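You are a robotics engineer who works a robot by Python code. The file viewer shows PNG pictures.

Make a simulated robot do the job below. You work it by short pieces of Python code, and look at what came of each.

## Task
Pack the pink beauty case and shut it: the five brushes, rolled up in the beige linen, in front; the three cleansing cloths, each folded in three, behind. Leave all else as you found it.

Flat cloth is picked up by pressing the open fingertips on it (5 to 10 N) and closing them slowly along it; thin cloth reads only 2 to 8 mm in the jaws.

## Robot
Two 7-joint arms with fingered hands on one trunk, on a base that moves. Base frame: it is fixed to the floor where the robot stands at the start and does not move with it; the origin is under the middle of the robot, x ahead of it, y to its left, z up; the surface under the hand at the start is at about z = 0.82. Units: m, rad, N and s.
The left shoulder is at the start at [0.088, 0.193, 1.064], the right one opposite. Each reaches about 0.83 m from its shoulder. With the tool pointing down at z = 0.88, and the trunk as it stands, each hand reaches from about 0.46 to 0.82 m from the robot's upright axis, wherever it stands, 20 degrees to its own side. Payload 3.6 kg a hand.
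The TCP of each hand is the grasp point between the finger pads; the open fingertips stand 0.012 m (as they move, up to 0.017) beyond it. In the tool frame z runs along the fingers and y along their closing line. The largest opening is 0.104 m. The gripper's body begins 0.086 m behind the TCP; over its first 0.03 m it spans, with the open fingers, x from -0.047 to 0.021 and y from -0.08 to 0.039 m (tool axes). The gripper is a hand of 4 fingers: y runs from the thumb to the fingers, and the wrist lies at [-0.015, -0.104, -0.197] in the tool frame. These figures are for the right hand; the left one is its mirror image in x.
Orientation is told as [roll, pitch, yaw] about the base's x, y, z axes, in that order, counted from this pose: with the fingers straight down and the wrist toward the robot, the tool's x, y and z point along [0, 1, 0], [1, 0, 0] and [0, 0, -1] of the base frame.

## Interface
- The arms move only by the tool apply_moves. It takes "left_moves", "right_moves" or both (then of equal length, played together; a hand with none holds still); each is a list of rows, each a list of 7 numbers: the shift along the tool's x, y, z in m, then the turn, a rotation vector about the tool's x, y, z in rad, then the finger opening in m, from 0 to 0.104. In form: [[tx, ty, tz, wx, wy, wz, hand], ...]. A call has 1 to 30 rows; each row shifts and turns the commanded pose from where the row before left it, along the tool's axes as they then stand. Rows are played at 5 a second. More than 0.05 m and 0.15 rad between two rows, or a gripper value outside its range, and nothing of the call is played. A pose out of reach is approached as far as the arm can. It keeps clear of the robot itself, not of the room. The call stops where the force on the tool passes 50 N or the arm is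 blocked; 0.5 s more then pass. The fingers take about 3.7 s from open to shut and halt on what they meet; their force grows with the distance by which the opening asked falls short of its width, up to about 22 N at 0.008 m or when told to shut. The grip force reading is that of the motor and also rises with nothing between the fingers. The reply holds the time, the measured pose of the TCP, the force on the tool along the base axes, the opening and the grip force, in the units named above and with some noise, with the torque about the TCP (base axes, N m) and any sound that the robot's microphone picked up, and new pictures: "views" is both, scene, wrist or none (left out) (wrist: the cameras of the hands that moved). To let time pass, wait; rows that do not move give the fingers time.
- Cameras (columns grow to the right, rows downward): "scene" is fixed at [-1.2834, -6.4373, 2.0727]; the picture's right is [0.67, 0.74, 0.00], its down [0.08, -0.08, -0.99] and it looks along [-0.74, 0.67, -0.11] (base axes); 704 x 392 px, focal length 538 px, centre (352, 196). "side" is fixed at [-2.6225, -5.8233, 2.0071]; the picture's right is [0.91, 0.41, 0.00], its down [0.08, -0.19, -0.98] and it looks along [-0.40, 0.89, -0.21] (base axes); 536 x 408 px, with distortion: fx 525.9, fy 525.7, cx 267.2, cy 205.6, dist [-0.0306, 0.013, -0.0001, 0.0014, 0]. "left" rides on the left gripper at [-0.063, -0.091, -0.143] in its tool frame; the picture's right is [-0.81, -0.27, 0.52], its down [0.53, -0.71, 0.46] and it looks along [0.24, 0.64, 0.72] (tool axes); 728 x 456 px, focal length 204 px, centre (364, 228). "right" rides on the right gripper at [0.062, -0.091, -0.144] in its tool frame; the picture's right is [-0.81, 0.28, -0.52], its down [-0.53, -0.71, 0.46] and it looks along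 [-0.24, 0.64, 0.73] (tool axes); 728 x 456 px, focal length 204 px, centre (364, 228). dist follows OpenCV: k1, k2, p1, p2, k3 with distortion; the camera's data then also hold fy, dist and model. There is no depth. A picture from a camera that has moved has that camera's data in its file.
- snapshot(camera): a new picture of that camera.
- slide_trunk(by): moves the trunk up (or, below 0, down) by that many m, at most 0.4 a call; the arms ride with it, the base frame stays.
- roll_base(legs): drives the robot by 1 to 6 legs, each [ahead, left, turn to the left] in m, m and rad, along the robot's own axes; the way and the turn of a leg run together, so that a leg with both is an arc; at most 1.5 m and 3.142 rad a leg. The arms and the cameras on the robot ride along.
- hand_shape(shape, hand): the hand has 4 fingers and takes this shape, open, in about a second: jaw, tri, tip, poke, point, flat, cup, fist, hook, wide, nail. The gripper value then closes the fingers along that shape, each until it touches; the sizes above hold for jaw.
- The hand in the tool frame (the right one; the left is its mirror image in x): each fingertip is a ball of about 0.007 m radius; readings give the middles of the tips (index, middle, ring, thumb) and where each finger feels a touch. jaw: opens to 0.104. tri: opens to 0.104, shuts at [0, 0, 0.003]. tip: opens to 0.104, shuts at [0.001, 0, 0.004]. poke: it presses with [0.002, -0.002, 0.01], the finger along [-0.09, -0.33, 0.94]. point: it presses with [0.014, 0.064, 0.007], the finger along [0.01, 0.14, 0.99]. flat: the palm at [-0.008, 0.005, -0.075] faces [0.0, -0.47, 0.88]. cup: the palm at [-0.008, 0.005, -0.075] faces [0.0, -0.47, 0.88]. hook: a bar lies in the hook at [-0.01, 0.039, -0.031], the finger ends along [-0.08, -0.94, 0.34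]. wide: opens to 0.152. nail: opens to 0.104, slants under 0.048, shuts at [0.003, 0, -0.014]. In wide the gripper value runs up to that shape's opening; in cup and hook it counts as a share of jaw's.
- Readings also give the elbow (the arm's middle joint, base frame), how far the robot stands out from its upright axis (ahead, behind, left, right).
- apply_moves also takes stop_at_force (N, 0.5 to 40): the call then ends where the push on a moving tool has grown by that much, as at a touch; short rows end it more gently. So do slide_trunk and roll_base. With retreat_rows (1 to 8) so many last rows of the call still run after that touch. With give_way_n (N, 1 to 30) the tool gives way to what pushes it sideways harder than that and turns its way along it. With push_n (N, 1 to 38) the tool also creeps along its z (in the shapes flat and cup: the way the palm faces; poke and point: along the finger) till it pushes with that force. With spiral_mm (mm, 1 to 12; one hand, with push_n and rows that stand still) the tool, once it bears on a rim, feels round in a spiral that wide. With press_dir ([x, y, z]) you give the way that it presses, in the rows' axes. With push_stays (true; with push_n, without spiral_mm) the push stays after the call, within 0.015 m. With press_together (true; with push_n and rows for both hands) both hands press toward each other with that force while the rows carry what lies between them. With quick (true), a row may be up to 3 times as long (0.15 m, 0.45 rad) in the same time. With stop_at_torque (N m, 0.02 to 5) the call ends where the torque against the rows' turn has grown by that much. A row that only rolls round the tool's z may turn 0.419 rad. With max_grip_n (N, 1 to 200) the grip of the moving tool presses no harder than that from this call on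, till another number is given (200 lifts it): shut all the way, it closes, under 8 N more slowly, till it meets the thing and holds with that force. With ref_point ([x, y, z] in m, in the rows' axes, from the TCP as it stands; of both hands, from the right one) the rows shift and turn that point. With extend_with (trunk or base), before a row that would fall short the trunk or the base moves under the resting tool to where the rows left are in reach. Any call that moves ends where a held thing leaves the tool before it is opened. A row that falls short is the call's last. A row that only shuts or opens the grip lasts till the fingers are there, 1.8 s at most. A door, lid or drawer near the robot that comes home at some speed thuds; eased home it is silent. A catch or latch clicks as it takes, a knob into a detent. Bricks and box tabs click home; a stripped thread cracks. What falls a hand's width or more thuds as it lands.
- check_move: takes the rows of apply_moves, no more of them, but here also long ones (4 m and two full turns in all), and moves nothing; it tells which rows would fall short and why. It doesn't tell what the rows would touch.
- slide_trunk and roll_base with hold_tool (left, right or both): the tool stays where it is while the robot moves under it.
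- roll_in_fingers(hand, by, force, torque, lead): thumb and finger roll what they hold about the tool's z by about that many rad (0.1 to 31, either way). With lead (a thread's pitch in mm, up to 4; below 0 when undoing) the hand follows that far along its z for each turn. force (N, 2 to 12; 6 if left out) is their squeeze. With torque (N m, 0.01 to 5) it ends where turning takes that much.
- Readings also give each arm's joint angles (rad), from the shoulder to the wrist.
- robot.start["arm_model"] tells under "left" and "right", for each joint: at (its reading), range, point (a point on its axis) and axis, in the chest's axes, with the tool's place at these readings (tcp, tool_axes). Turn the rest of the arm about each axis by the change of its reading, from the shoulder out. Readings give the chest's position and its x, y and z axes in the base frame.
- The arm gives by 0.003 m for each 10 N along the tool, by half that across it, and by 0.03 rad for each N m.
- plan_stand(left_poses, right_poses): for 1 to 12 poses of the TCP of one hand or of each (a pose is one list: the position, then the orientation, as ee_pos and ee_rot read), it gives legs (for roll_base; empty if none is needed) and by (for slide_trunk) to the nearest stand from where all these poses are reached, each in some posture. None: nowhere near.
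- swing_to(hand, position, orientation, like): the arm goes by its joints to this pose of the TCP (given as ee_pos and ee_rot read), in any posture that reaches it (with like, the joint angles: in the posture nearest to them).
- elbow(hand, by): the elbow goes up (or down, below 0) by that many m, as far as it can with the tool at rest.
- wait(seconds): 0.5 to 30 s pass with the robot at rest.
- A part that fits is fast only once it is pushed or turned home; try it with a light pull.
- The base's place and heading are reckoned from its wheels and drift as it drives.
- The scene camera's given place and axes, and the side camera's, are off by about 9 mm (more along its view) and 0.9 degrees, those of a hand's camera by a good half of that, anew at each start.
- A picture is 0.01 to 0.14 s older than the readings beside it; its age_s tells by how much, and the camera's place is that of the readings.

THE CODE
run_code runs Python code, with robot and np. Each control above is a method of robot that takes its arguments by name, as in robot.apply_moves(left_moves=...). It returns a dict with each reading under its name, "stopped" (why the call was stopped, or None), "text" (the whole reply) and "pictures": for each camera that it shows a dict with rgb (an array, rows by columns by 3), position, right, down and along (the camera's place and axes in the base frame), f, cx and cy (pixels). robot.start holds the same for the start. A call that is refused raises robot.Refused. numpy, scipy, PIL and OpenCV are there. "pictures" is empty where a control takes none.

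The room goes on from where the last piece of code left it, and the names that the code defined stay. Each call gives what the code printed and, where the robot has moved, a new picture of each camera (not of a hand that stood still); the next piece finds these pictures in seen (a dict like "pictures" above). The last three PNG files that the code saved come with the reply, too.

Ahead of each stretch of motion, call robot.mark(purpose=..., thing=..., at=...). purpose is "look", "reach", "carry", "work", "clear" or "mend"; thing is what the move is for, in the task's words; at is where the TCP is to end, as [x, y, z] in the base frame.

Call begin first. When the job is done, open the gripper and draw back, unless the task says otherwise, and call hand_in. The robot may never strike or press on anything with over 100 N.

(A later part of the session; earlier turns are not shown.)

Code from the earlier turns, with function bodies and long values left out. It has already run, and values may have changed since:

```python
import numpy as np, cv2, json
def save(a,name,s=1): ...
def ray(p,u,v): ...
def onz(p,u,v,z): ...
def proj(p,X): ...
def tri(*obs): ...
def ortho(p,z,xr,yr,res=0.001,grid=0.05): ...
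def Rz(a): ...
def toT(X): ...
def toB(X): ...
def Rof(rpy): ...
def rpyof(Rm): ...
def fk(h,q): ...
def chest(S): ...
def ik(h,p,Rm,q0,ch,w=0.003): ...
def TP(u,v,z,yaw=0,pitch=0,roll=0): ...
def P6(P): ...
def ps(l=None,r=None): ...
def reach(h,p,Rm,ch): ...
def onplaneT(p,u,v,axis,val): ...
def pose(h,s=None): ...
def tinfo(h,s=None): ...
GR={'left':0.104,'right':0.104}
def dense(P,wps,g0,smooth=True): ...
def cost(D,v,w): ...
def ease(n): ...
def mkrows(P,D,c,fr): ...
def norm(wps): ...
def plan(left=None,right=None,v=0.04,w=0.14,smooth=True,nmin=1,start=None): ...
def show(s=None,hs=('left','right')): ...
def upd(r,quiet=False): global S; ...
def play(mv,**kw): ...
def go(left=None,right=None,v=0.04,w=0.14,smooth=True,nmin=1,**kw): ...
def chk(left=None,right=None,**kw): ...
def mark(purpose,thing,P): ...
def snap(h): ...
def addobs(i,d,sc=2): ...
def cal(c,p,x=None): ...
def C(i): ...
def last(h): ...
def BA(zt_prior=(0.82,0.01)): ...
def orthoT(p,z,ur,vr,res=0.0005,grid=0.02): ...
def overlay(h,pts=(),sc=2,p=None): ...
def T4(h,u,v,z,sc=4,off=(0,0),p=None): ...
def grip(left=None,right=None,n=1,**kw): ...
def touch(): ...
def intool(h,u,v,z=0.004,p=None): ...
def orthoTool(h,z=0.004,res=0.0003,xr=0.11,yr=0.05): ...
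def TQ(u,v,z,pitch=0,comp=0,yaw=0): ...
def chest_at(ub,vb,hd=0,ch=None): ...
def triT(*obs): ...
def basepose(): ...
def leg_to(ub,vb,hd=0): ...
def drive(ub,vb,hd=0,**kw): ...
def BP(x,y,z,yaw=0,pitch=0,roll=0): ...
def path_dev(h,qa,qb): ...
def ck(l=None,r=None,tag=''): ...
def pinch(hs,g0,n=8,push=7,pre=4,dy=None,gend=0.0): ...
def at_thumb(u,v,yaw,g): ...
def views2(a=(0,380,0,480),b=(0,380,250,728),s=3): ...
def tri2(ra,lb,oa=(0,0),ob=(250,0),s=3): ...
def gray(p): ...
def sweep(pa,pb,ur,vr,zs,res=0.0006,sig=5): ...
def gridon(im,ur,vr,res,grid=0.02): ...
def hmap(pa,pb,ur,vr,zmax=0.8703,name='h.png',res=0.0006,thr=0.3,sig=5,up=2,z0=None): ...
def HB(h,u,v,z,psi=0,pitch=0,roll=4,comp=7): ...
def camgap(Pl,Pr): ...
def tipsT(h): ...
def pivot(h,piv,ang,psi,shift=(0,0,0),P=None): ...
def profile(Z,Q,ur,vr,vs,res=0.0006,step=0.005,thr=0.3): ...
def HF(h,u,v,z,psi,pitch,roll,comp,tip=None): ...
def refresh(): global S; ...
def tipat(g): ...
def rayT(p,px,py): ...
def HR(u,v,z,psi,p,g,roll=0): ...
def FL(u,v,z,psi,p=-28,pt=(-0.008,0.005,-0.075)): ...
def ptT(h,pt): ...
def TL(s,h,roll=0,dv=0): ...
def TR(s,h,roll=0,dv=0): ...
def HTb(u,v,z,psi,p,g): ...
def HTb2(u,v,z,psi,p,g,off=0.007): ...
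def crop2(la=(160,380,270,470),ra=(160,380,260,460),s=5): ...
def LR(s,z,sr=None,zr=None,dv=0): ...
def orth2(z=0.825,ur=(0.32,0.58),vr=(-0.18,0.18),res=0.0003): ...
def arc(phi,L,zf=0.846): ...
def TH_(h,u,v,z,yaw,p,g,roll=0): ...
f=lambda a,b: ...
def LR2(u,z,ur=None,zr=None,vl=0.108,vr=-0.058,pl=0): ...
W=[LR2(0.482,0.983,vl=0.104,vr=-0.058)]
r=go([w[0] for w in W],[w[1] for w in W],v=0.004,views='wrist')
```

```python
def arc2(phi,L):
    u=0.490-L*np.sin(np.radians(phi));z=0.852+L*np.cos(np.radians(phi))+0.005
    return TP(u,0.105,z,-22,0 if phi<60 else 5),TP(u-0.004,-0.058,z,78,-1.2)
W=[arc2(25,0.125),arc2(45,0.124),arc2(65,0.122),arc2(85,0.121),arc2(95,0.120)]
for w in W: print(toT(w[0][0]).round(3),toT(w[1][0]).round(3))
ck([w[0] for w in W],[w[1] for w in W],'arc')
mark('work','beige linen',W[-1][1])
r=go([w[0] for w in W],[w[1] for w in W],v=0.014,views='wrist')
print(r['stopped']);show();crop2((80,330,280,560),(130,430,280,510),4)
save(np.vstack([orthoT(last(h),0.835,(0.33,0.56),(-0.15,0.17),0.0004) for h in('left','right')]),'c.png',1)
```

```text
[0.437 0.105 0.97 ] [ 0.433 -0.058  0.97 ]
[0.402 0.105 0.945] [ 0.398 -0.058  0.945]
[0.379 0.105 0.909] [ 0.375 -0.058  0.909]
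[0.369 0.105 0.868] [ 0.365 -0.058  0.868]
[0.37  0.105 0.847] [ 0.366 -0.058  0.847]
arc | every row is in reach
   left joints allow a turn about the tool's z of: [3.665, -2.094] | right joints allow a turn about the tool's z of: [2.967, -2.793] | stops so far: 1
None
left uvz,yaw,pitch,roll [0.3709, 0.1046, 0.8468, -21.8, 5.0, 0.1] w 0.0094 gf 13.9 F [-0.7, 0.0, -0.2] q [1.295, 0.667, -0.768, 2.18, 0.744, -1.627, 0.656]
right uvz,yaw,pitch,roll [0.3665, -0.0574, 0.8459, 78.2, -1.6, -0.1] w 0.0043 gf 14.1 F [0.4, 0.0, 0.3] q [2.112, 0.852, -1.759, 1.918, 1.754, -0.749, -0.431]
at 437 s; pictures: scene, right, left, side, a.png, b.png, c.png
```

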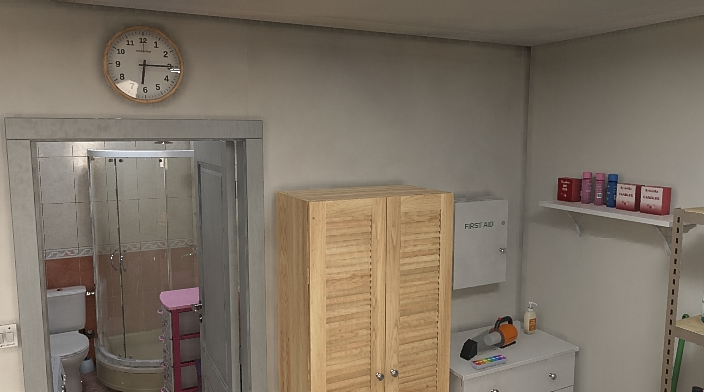

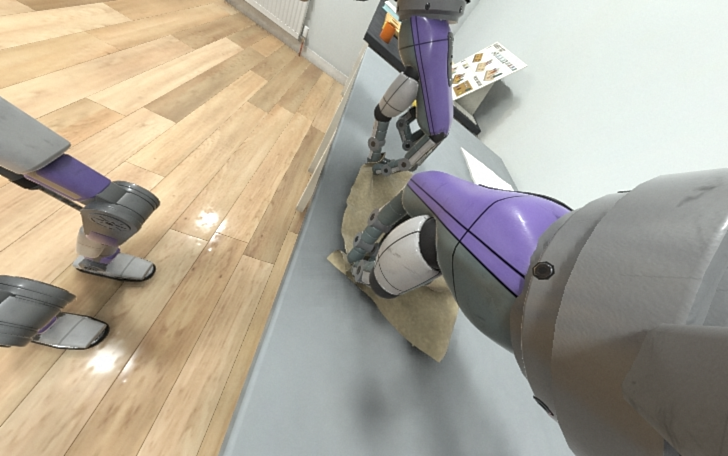

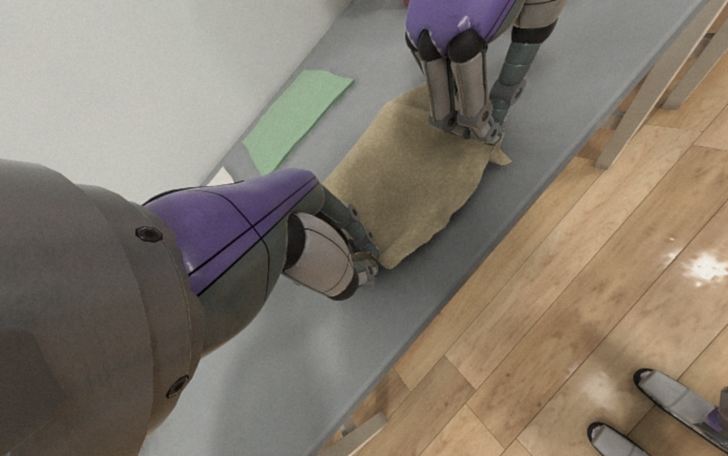

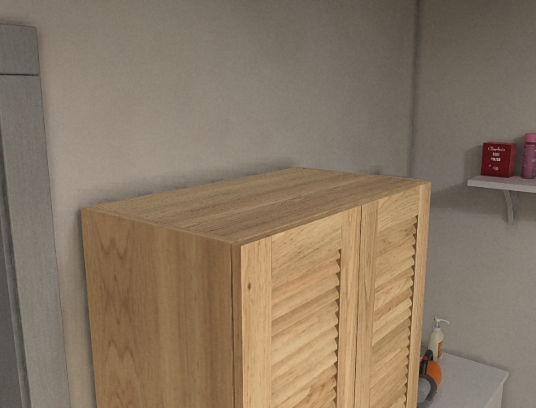

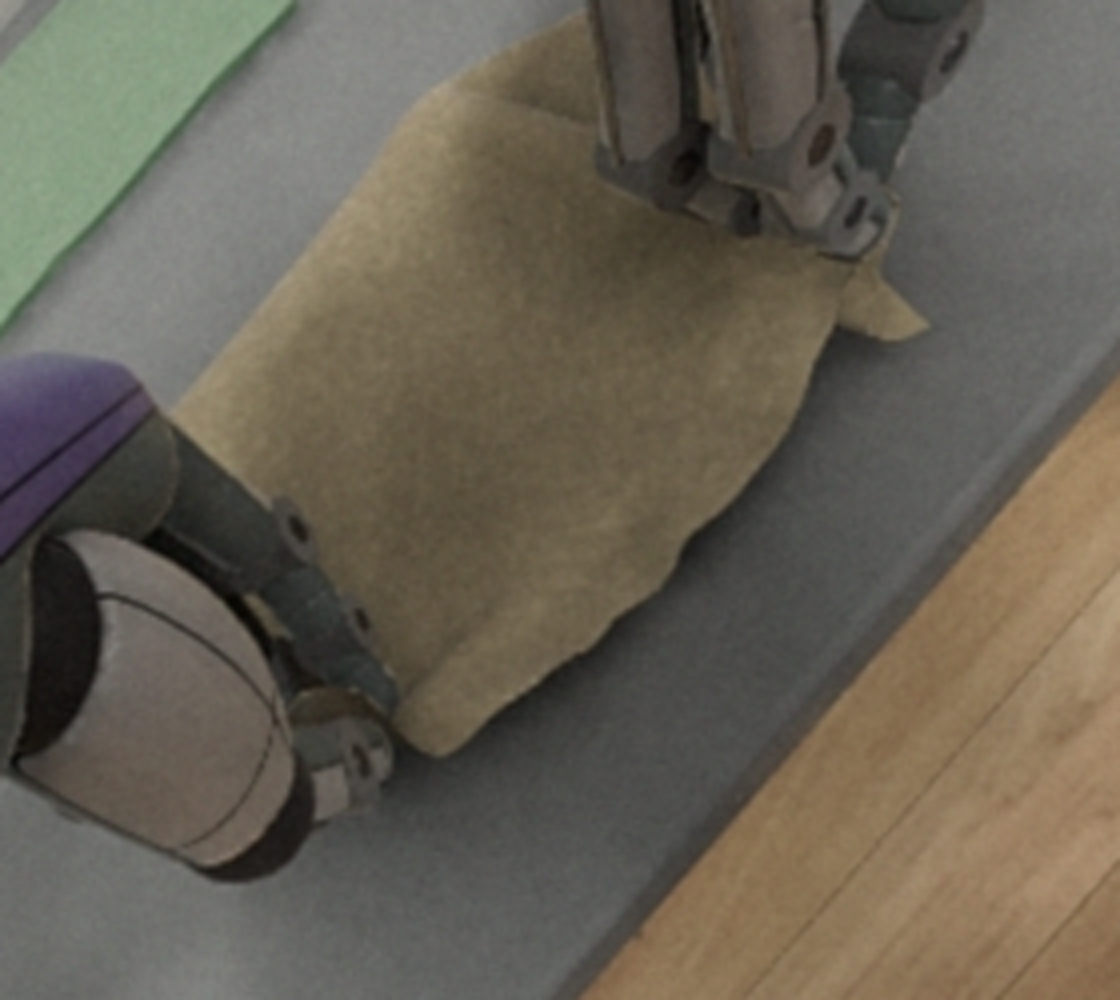

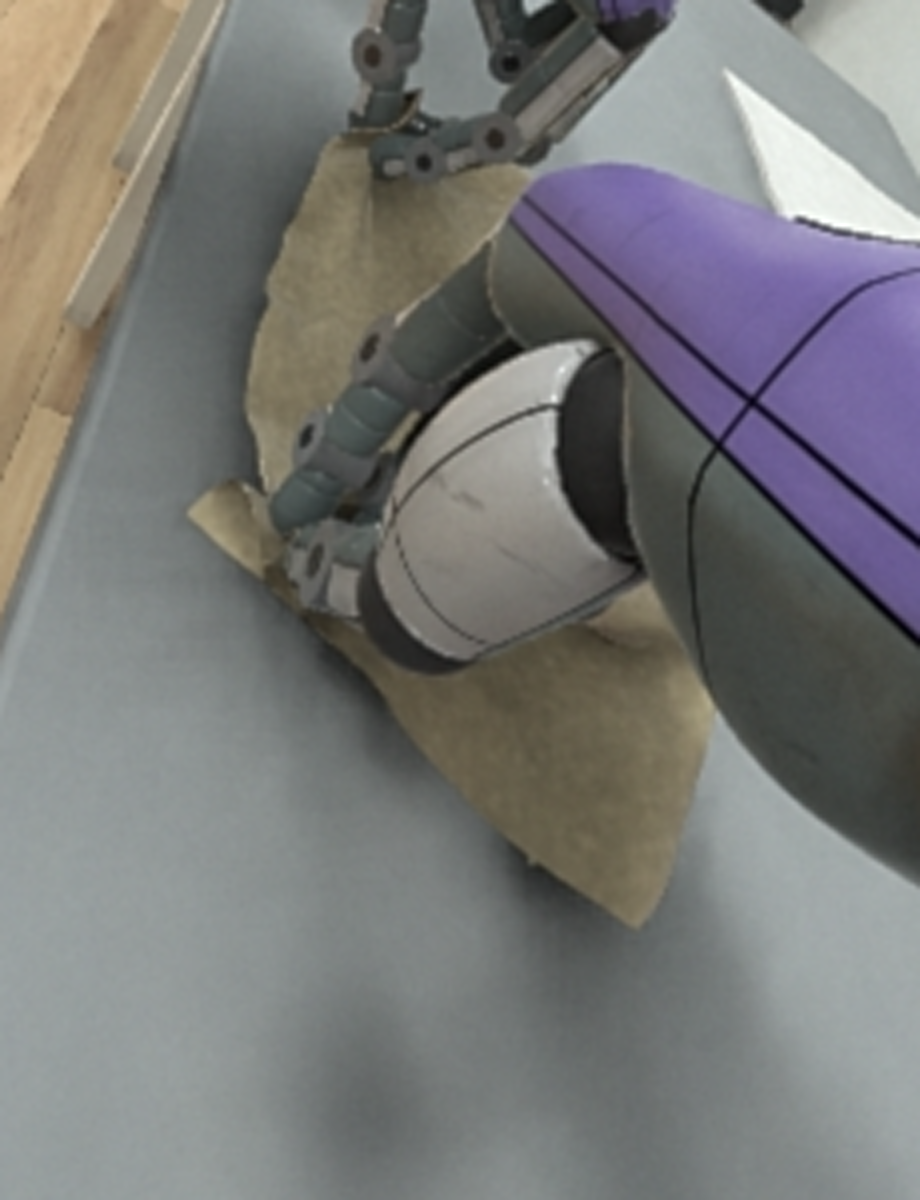

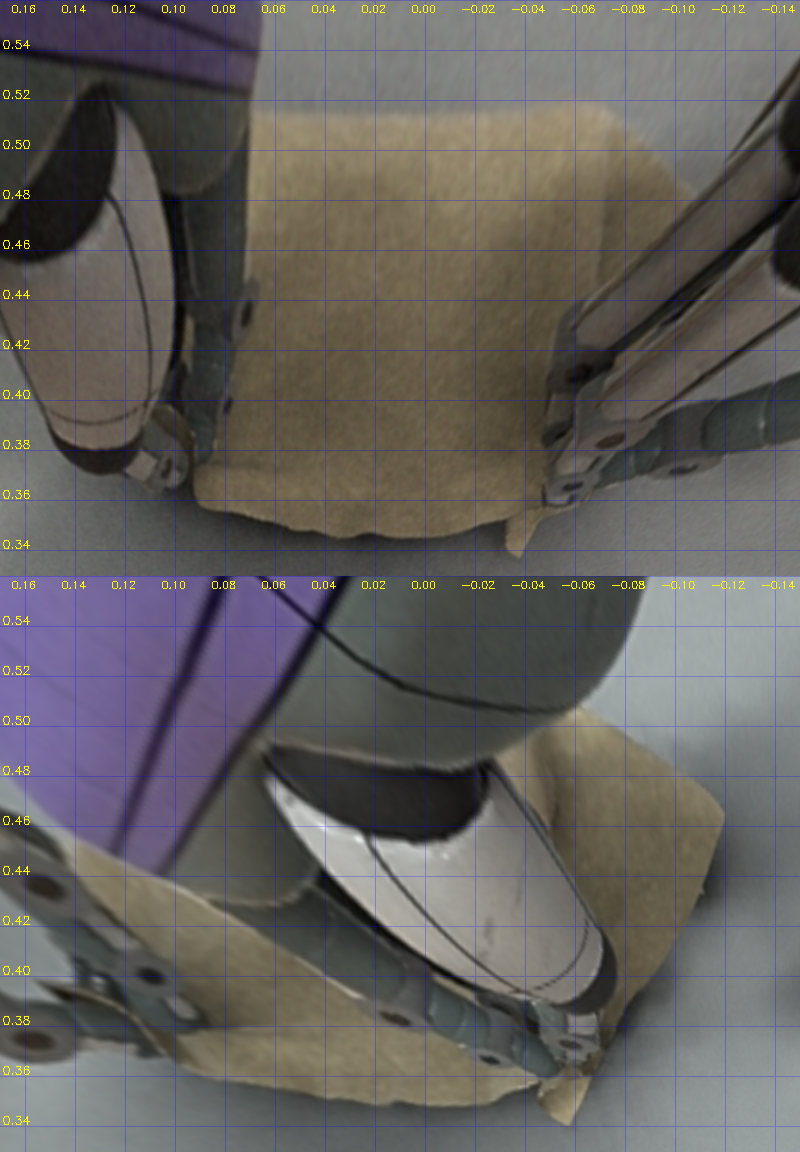

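```python
mark('work','beige linen',TP(0.372,0.106,0.838))
r=go([TP(0.372,0.107,0.838,-22,5)],[TP(0.367,-0.057,0.838,78,-1.2)],v=0.01)
L=[(TP(0.371,0.109,0.840,-22,5),0.03),(TP(0.372,0.125,0.872,-30,0),0.05),TH_('left',0.42,0.20,0.862,-65,-15,0.075),TH_('left',0.462,0.175,0.845,-90,-26,0.09)]
ck(L,None,'mouth')
mark('reach','brushes',L[-1][0])
r=grip(left=0.03,n=3,max_grip_n=200)
r=go(L[1:],None,v=0.025,views='wrist')
print(r['stopped']);show();print(tipsT('left'));snap('right');crop2((130,380,300,550),(130,430,280,510),4)
```

```text
left joints allow a turn about the tool's z of: [3.665, -2.094] | right joints allow a turn about the tool's z of: [2.967, -2.793] | stops so far: 1
mouth | every row is in reach
   left joints allow a turn about the tool's z of: [3.665, -2.094] | stops so far: 1
   left joints allow a turn about the tool's z of: [1.571, -4.014] | stops so far: 1
None
left uvz,yaw,pitch,roll [0.4618, 0.1277, 0.871, -90.5, -26.1, -0.2] w 0.0901 gf 0.0 F [-1.0, 0.0, 0.0] q [1.431, 0.569, -0.553, 1.208, 1.862, -1.489, -1.244]
right uvz,yaw,pitch,roll [0.3667, -0.0566, 0.8382, 77.7, -1.1, -0.0] w 0.0043 gf 14.0 F [0.3, 0.4, 0.2] q [2.1, 0.841, -1.768, 1.911, 1.73, -0.738, -0.414]
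[[0.4528 0.0799 0.8902]
 [0.4693 0.08   0.8901]
 [0.4874 0.1576 0.9177]
 [0.4619 0.174  0.8447]]
at 443 s; pictures: scene, right, left, side, a.png, b.png
```

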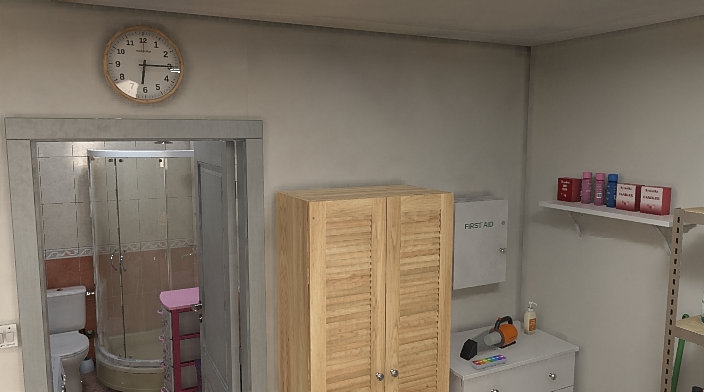

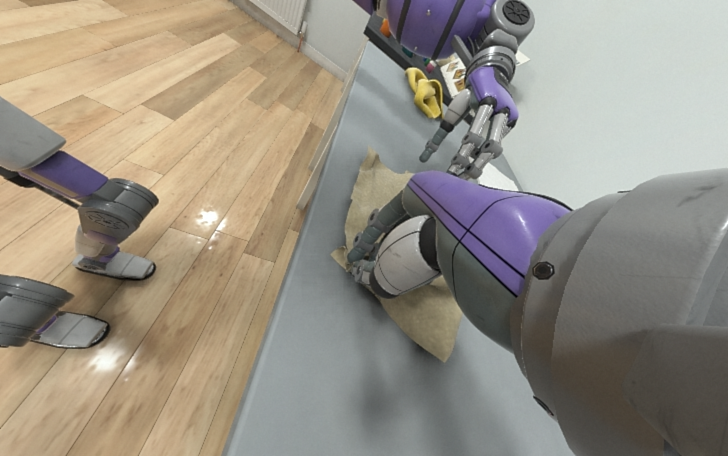

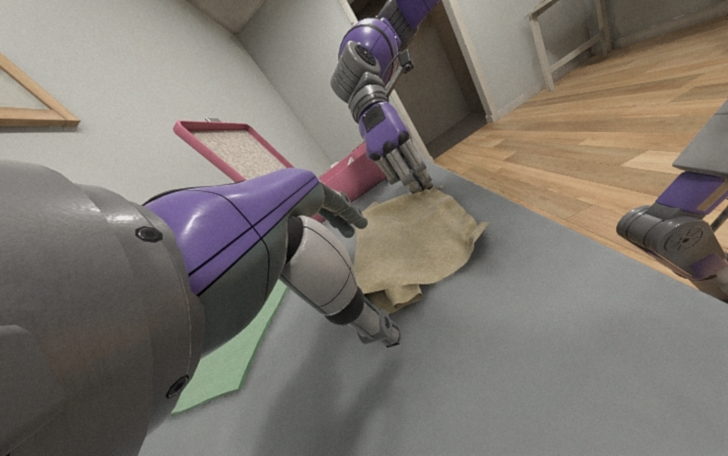

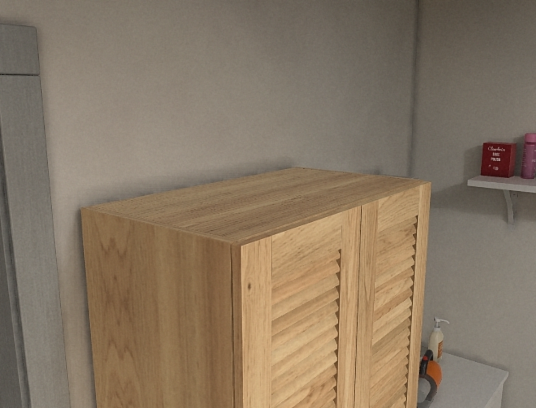

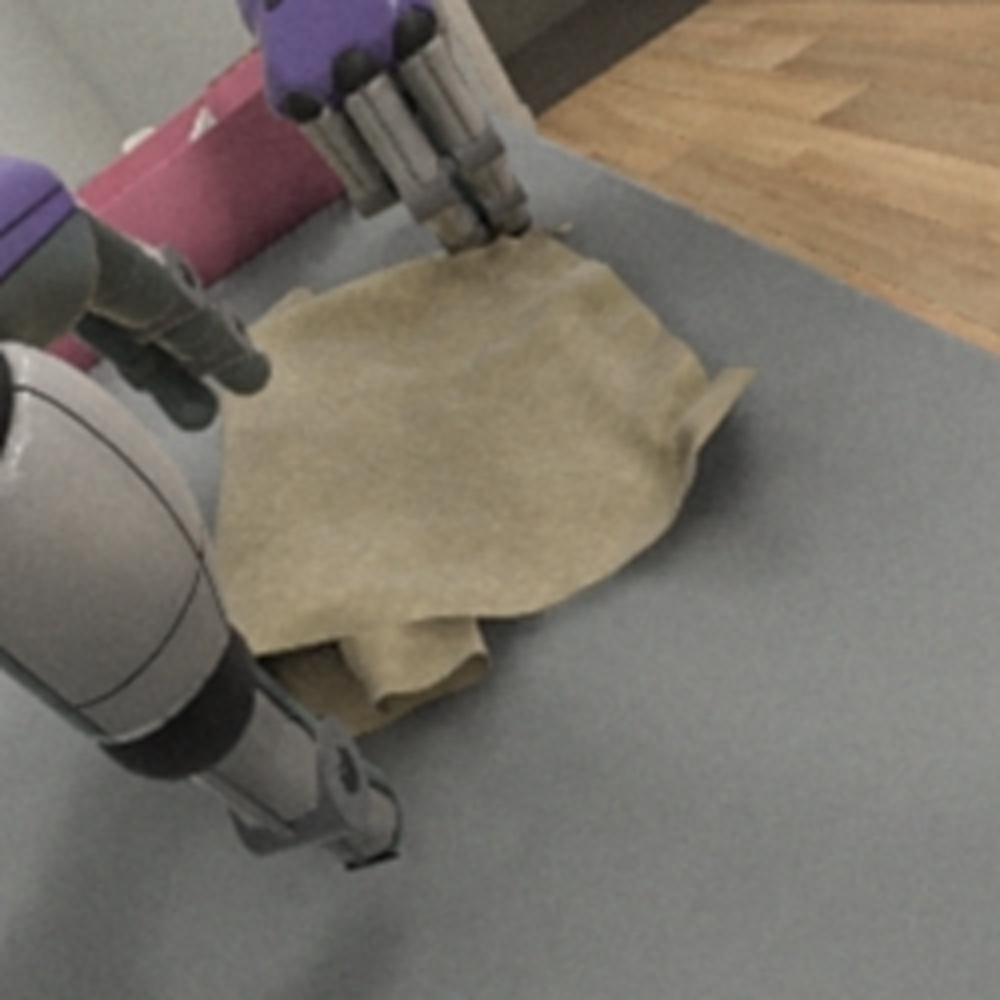

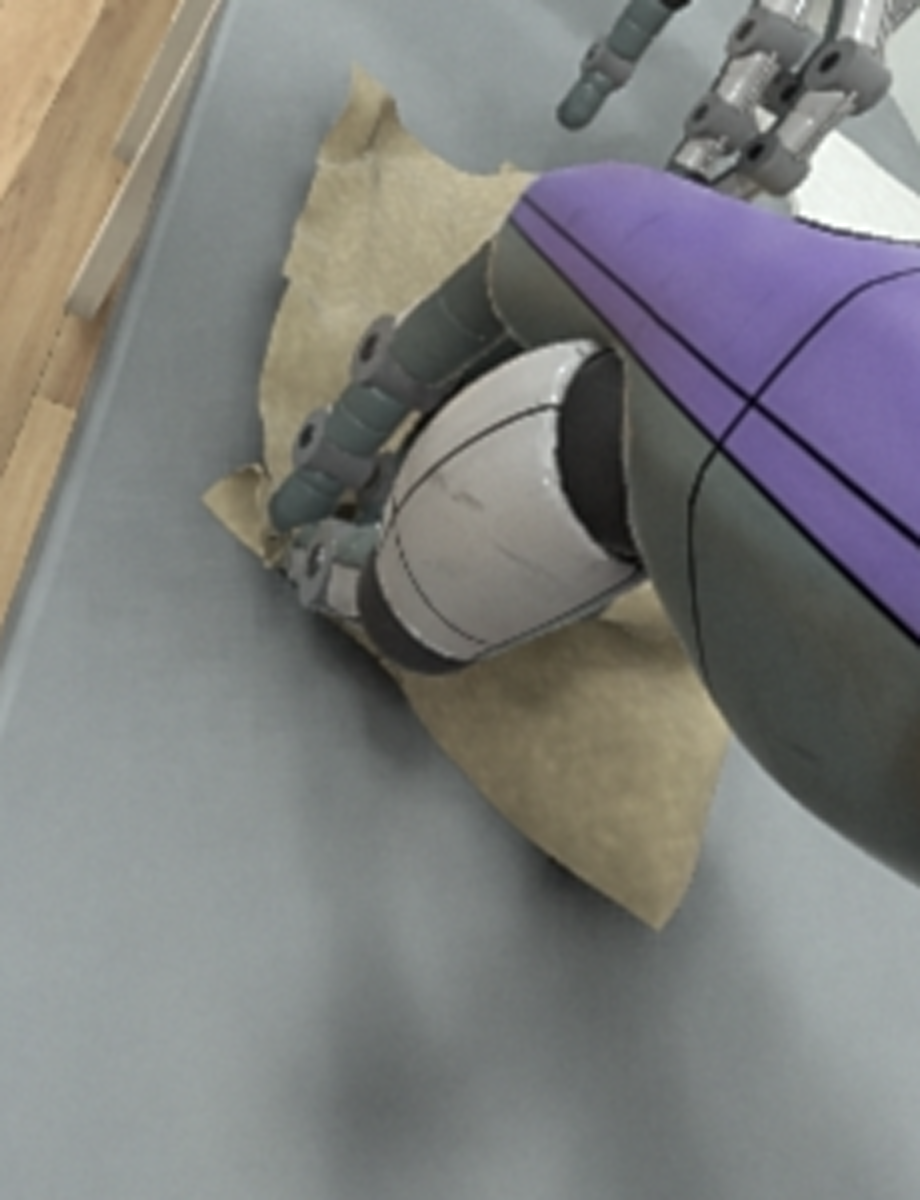

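```python
pl=last('left');print(toT(pl['position']))
im=pl['rgb'][260:340,345:445].astype(float);save(np.clip((im/255)**0.7*290,0,255).astype(np.uint8),'a.png',12)
def pv(x,y,v): return onplaneT(pl,300+x/4,130+y/4,1,v).round(4)
for n,(x,y) in dict(outer_front=(255,655),outer_mid=(400,622),outer_rear=(500,617),flap_edge=(378,700),flap_top=(440,680),fold=(488,662),bottom=(420,708),bottom_f=(355,735)).items():
    print(n,pv(x,y,0.125),pv(x,y,0.135))
```

```text
[0.40252557 0.26961229 0.96045425]
outer_front [0.4797 0.125  0.8466] [0.4743 0.135  0.8545]
outer_mid [0.4473 0.125  0.835 ] [0.4442 0.135  0.8436]
outer_rear [0.4281 0.125  0.8226] [0.4264 0.135  0.8321]
flap_edge [0.4641 0.125  0.8174] [0.4598 0.135  0.8273]
flap_top [0.4488 0.125  0.814 ] [0.4456 0.135  0.8241]
fold [0.4369 0.125  0.8122] [0.4345 0.135  0.8224]
bottom [0.4573 0.125  0.809 ] [0.4535 0.135  0.8195]
bottom_f [0.4748 0.125  0.8108] [0.4698 0.135  0.8211]
at 443 s; pictures: a.png
```

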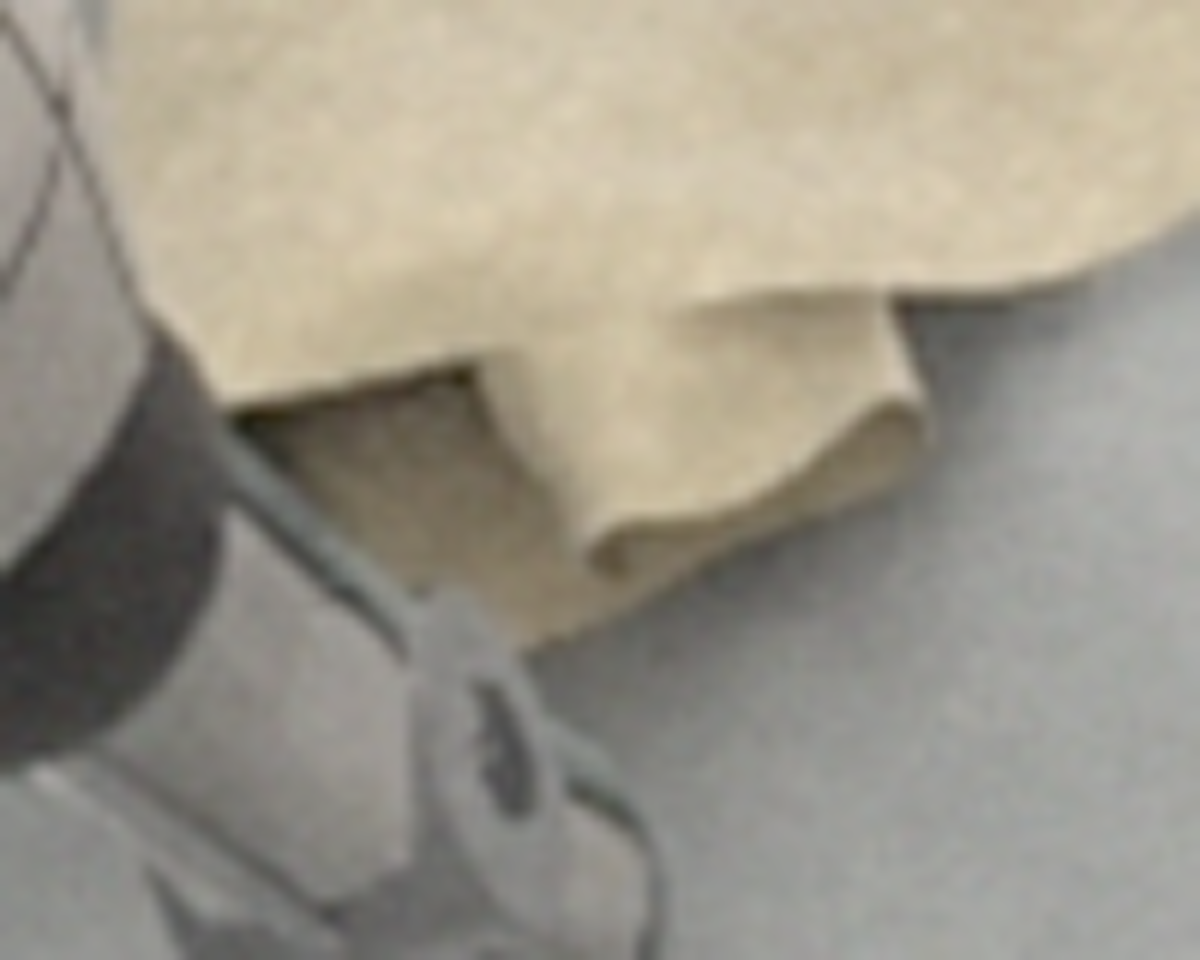

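```python
def TM(u,v,z,yaw,pitch,roll,pt=(0,0,0.004)):
    "pose with the point between the fingertips' centres at (u,v,z)"
    P,Rm=TP(u,v,z,yaw,pitch,roll);return (P-Rm@np.array(pt),Rm)
Lg=TM(0.4615,0.078,0.8288,-4,0,-38);Lh=TM(0.4615,0.085,0.875,-4,0,-38)
ck([(TP(0.45,0.14,0.90,-50,-10,-15),0.08),(Lh,0.074),(Lg,0.074)],None,'left')
print(camgap(Lg,pose('right')),toT(Lg[0]+Lg[1]@[-0.063,-0.091,-0.143]))
Lu=TM(0.46,0.075,0.866,-4,0,-32)
Rc=TM(0.46,0.026,0.836,0,0,14)
print(camgap(Lu,Rc),toT(Lu[0]+Lu[1]@[-0.063,-0.091,-0.143]),toT(Rc[0]+Rc[1]@[0.062,-0.091,-0.144]))
ck(None,[(TP(0.37,-0.06,0.88,70,0),0.04),(TM(0.455,0.0,0.89,0,0,14),0.08),(Rc,0.08)],'right')
```

```text
left | every row is in reach
0.2744213123414752 [0.37357175 0.12510587 0.98342425]
0.06277335159596943 [0.37092869 0.10575933 1.02404798] [0.369      0.05035389 0.99460293]
right | every row is in reach
at 443 s; pictures: scene, side
```

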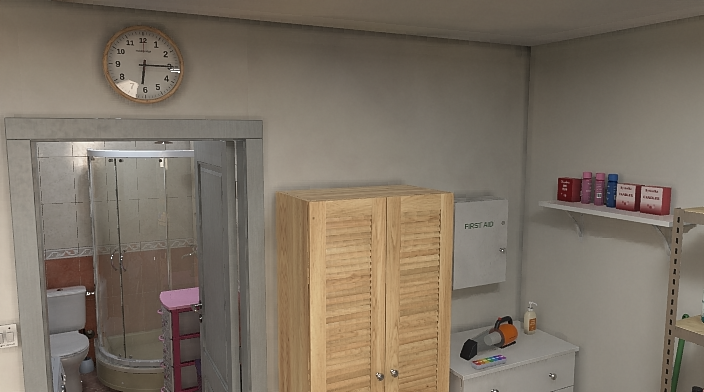

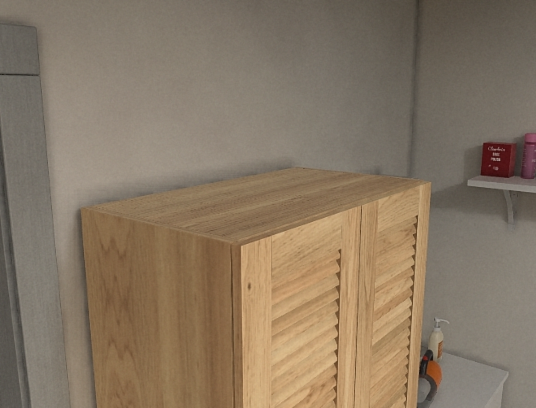

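```python
mark('reach','brushes rolled in the linen',Lg)
r=upd(robot.hand_shape(shape='tip',hand='left'));GR['left']=0.104;touch()
r=go([(TP(0.452,0.14,0.895,-50,-12,-15),0.088),(Lh,0.076)],None,v=0.025,views='wrist')
print(r['stopped']);show();touch();print(tipsT('left'));snap('right');crop2((60,380,250,620),(130,430,280,510),3)
save(np.vstack([orthoT(last(h),0.845,(0.33,0.56),(-0.15,0.17),0.0004) for h in('left','right')]),'c.png',1)
```

```text
stops so far: 1
left touch None tips [[-0.0015, 0.058, 0.002], [0.0093, -0.0031, -0.0439], [0.0252, -0.0065, -0.0553], [-0.0001, -0.0588, 0.0012]]
right touch None tips [[0.0084, 0.0085, 0.0033], [-0.0099, 0.0033, 0.0009], [-0.0251, -0.0049, -0.0646], [-0.0009, -0.0015, -0.0007]]
   left joints allow a turn about the tool's z of: [2.443, -2.793] | stops so far: 1
None
left uvz,yaw,pitch,roll [0.4618, 0.0872, 0.8778, -3.8, -0.1, -38.3] w 0.0757 gf 0.0 F [-1.0, 0.6, 0.0] q [1.244, 0.728, -0.635, 1.878, 1.025, -1.052, 0.904]
right uvz,yaw,pitch,roll [0.3667, -0.0566, 0.8382, 77.7, -1.1, -0.0] w 0.0043 gf 14.3 F [0.2, 0.4, 0.2] q [2.101, 0.843, -1.768, 1.913, 1.731, -0.74, -0.414]
left touch None tips [[-0.0008, 0.0448, 0.0035], [0.0091, -0.0039, -0.0467], [0.0253, -0.0064, -0.0561], [-0.0005, -0.0456, 0.0035]]
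right touch None tips [[0.0084, 0.0085, 0.0033], [-0.0099, 0.0033, 0.0009], [-0.0251, -0.0049, -0.0646], [-0.0009, -0.0015, -0.0007]]
[[0.5063 0.0815 0.8756]
 [0.4603 0.1235 0.9088]
 [0.459  0.1421 0.9062]
 [0.4162 0.0877 0.8753]]
at 447 s; pictures: scene, left, side, a.png, b.png, c.png
```

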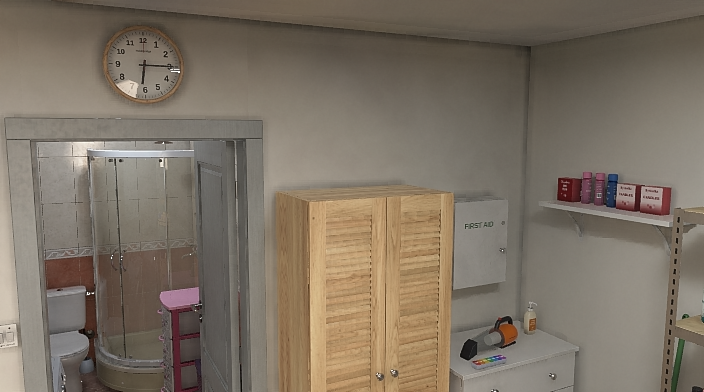

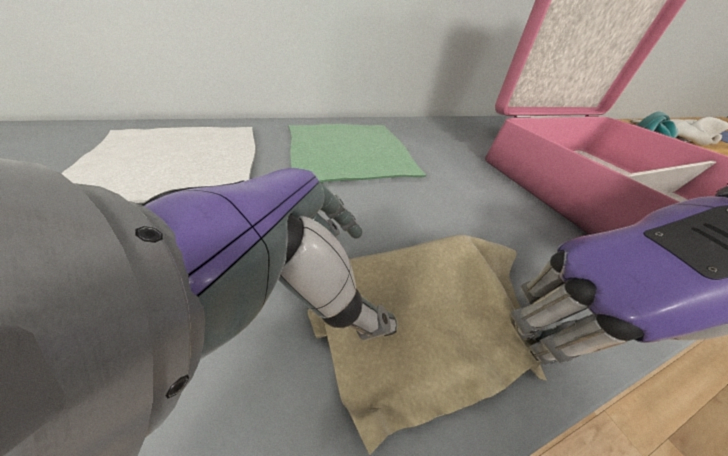

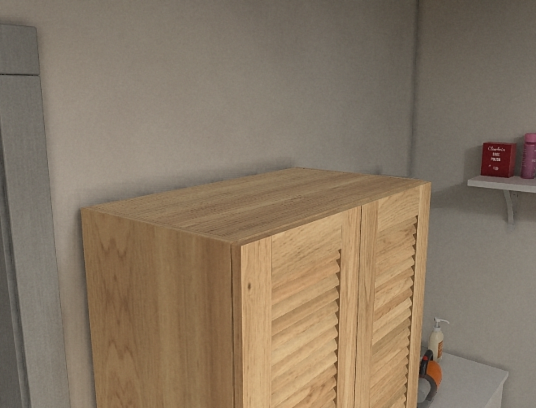

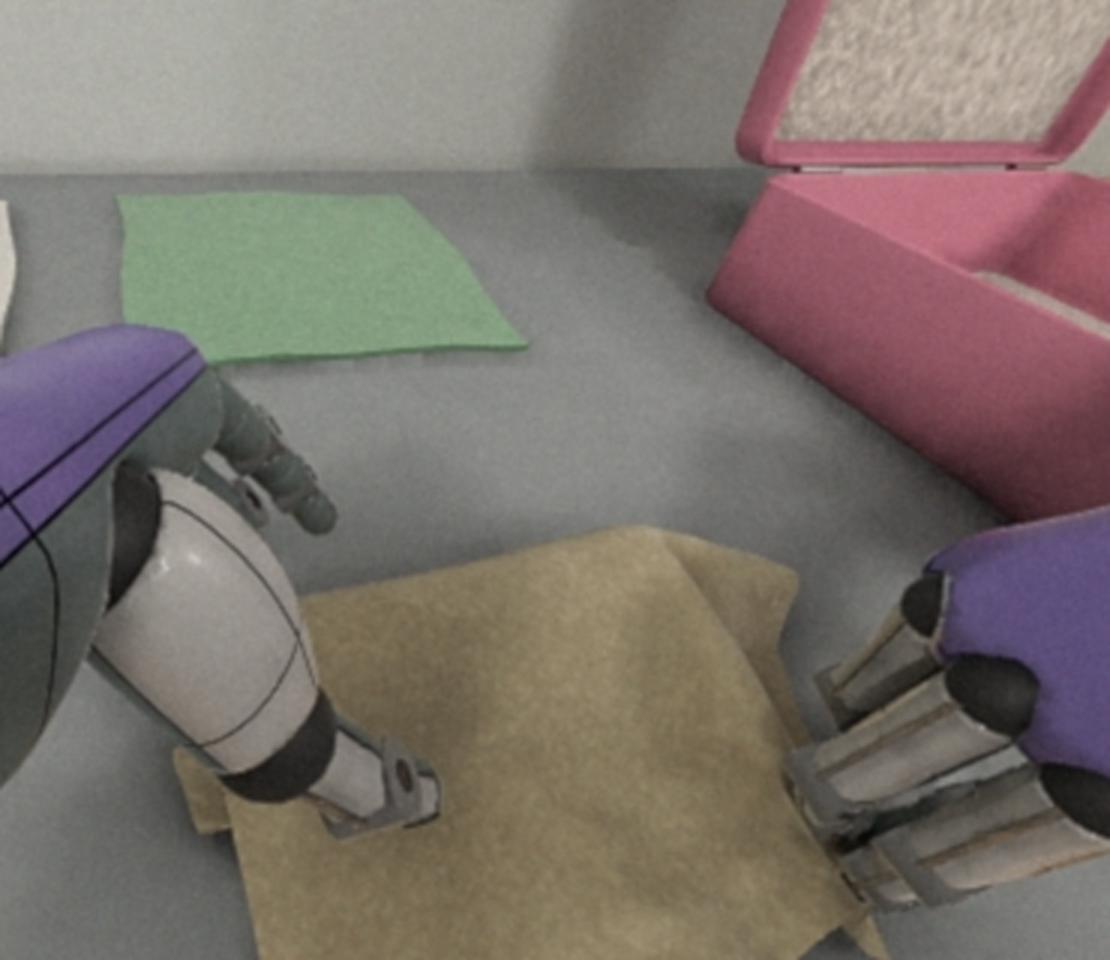

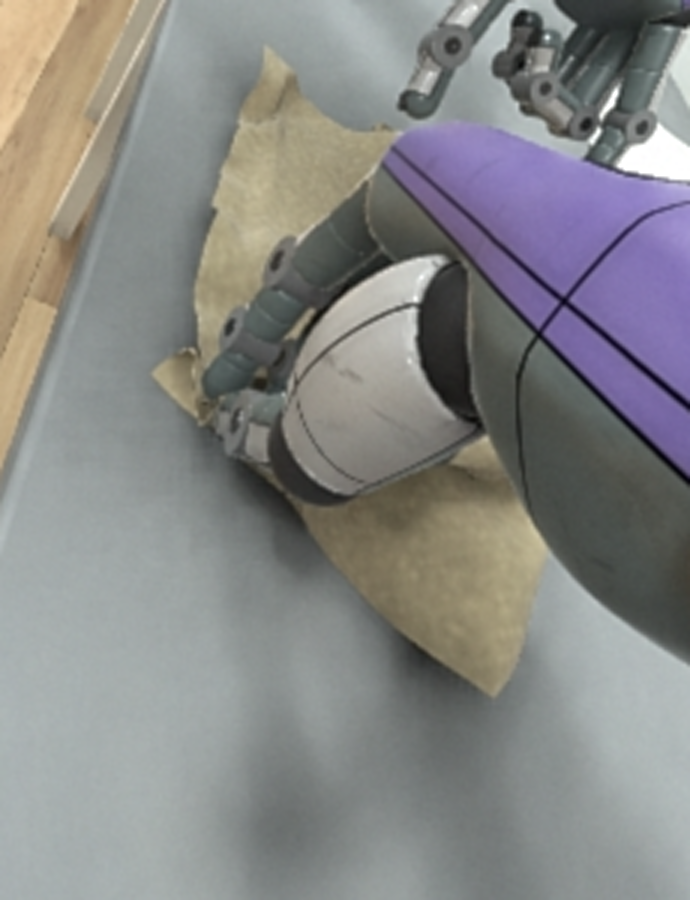

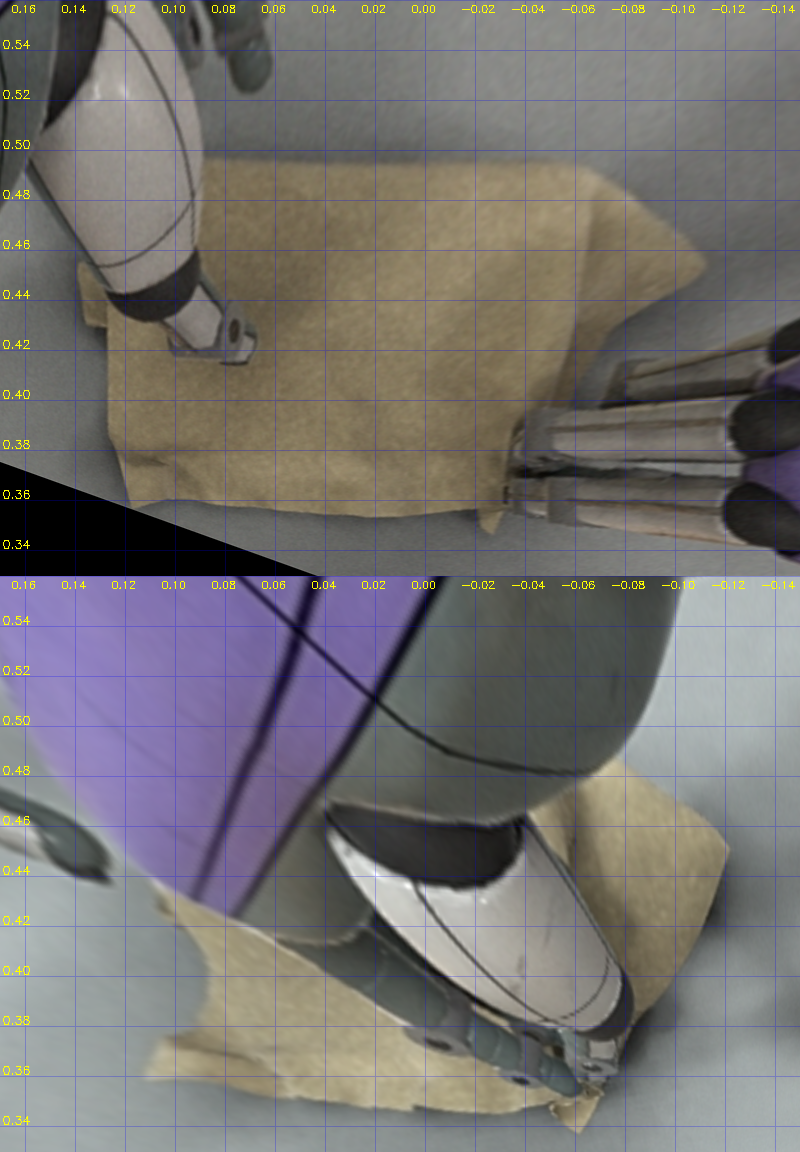

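```python
pr=last('right');P,Rm=pose('left')
def intool(p,px,py,h,x):
    P,Rm=pose(h);o,d=ray(p,px,py);o=Rm.T@(o-P);d=Rm.T@d;q=o+d*(x-o[0])/d[0];return q.round(4),toT(P+Rm@q).round(4)
for n,(x,y,xx) in dict(midPIP=(583,123,0.003),midDIP=(543,88,0.003),idxPIP=(638,125,-0.008),thumbtip=(415,103,0.0),thumbIP=(452,46,-0.008)).items():
    print(n,intool(pr,280+x/3,130+y/3,'left',xx))
save(pr['rgb'][90:220,390:530],'b.png',8)
```

```text
midPIP (array([ 0.003 ,  0.0362, -0.0279]), array([0.4992, 0.1044, 0.8979]))
midDIP (array([ 0.003 ,  0.0082, -0.0295]), array([0.4714, 0.1072, 0.8991]))
idxPIP (array([-0.008 ,  0.0534, -0.0372]), array([0.5162, 0.1004, 0.9121]))
thumbtip (array([ 0.    , -0.043 ,  0.0068]), array([0.4186, 0.0859, 0.8724]))
thumbIP (array([-0.008 , -0.0452, -0.0173]), array([0.417 , 0.0947, 0.8963]))
at 447 s; pictures: b.png
```

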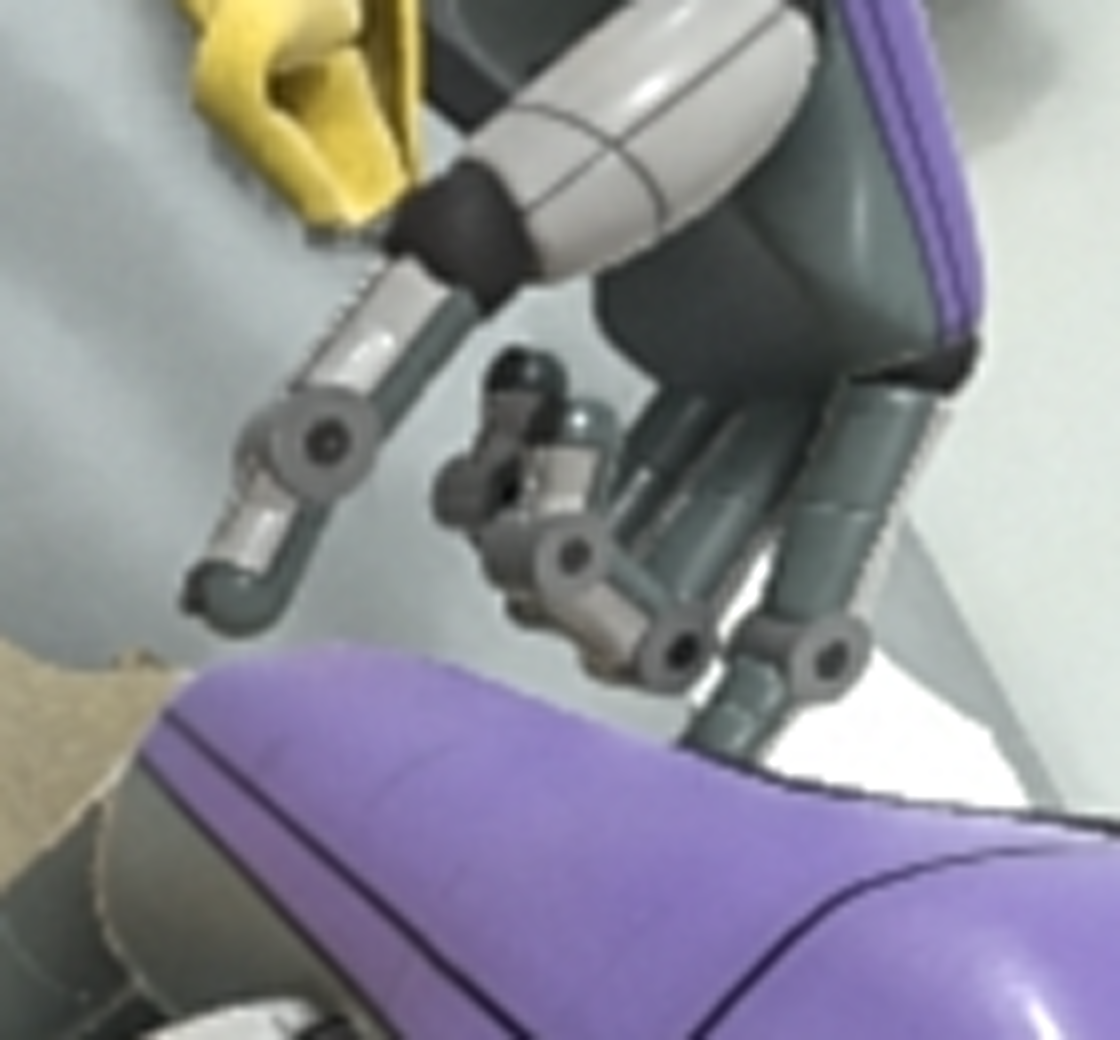

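```python
Lg=TM(0.4595,0.073,0.8286,-8,0.5,-6);Lh=TM(0.4615,0.075,0.868,-8,0.5,-8)
mark('reach','brushes rolled in the linen',Lg)
print(camgap(Lg,pose('right')))
r=go([(TM(0.4615,0.077,0.875,-8,0.5,-10),0.08)],None,v=0.025)
r=upd(robot.hand_shape(shape='jaw',hand='left'));GR['left']=0.104
r=go([(Lh,0.08),(Lg,0.074)],None,v=0.012,nmin=11,views='wrist',stop_at_force=6)
print(r['stopped']);show();touch();print(tipsT('left'));snap('right');crop2((60,380,250,620),(130,430,280,510),3)
```

```text
0.19035758860535615
   left joints allow a turn about the tool's z of: [2.443, -2.618] | stops so far: 1
   stops so far: 1
   left_touch: [-, [0.0151, 0.0456, 0.0114], -, -] | left joints allow a turn about the tool's z of: [2.443, -2.618] | stops so far: 1
None
left uvz,yaw,pitch,roll [0.4592, 0.0738, 0.8337, -8.1, 0.4, -5.6] w 0.0733 gf 0.2 F [-0.9, 0.7, 2.3] q [1.466, 0.576, -0.96, 1.871, 0.644, -1.417, 0.897]
right uvz,yaw,pitch,roll [0.3665, -0.0568, 0.8383, 77.7, -1.2, 0.0] w 0.0043 gf 13.6 F [0.4, 0.3, 0.2] q [2.1, 0.843, -1.768, 1.913, 1.731, -0.74, -0.414]
left touch [None, [0.0151, 0.0456, 0.0114], None, None] tips [[-0.0059, 0.0438, 0.0038], [0.0108, 0.0453, 0.0042], [0.0273, 0.0449, -0.0002], [0.0, -0.0453, 0.0032]]
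right touch None tips [[0.0084, 0.0085, 0.0033], [-0.0099, 0.0033, 0.0009], [-0.0251, -0.0049, -0.0646], [-0.0009, -0.0015, -0.0007]]
[[0.5017 0.0614 0.8302]
 [0.5055 0.0776 0.8281]
 [0.5075 0.0944 0.8309]
 [0.4143 0.0799 0.8308]]
at 453 s; pictures: scene, left, side, a.png, b.png
```

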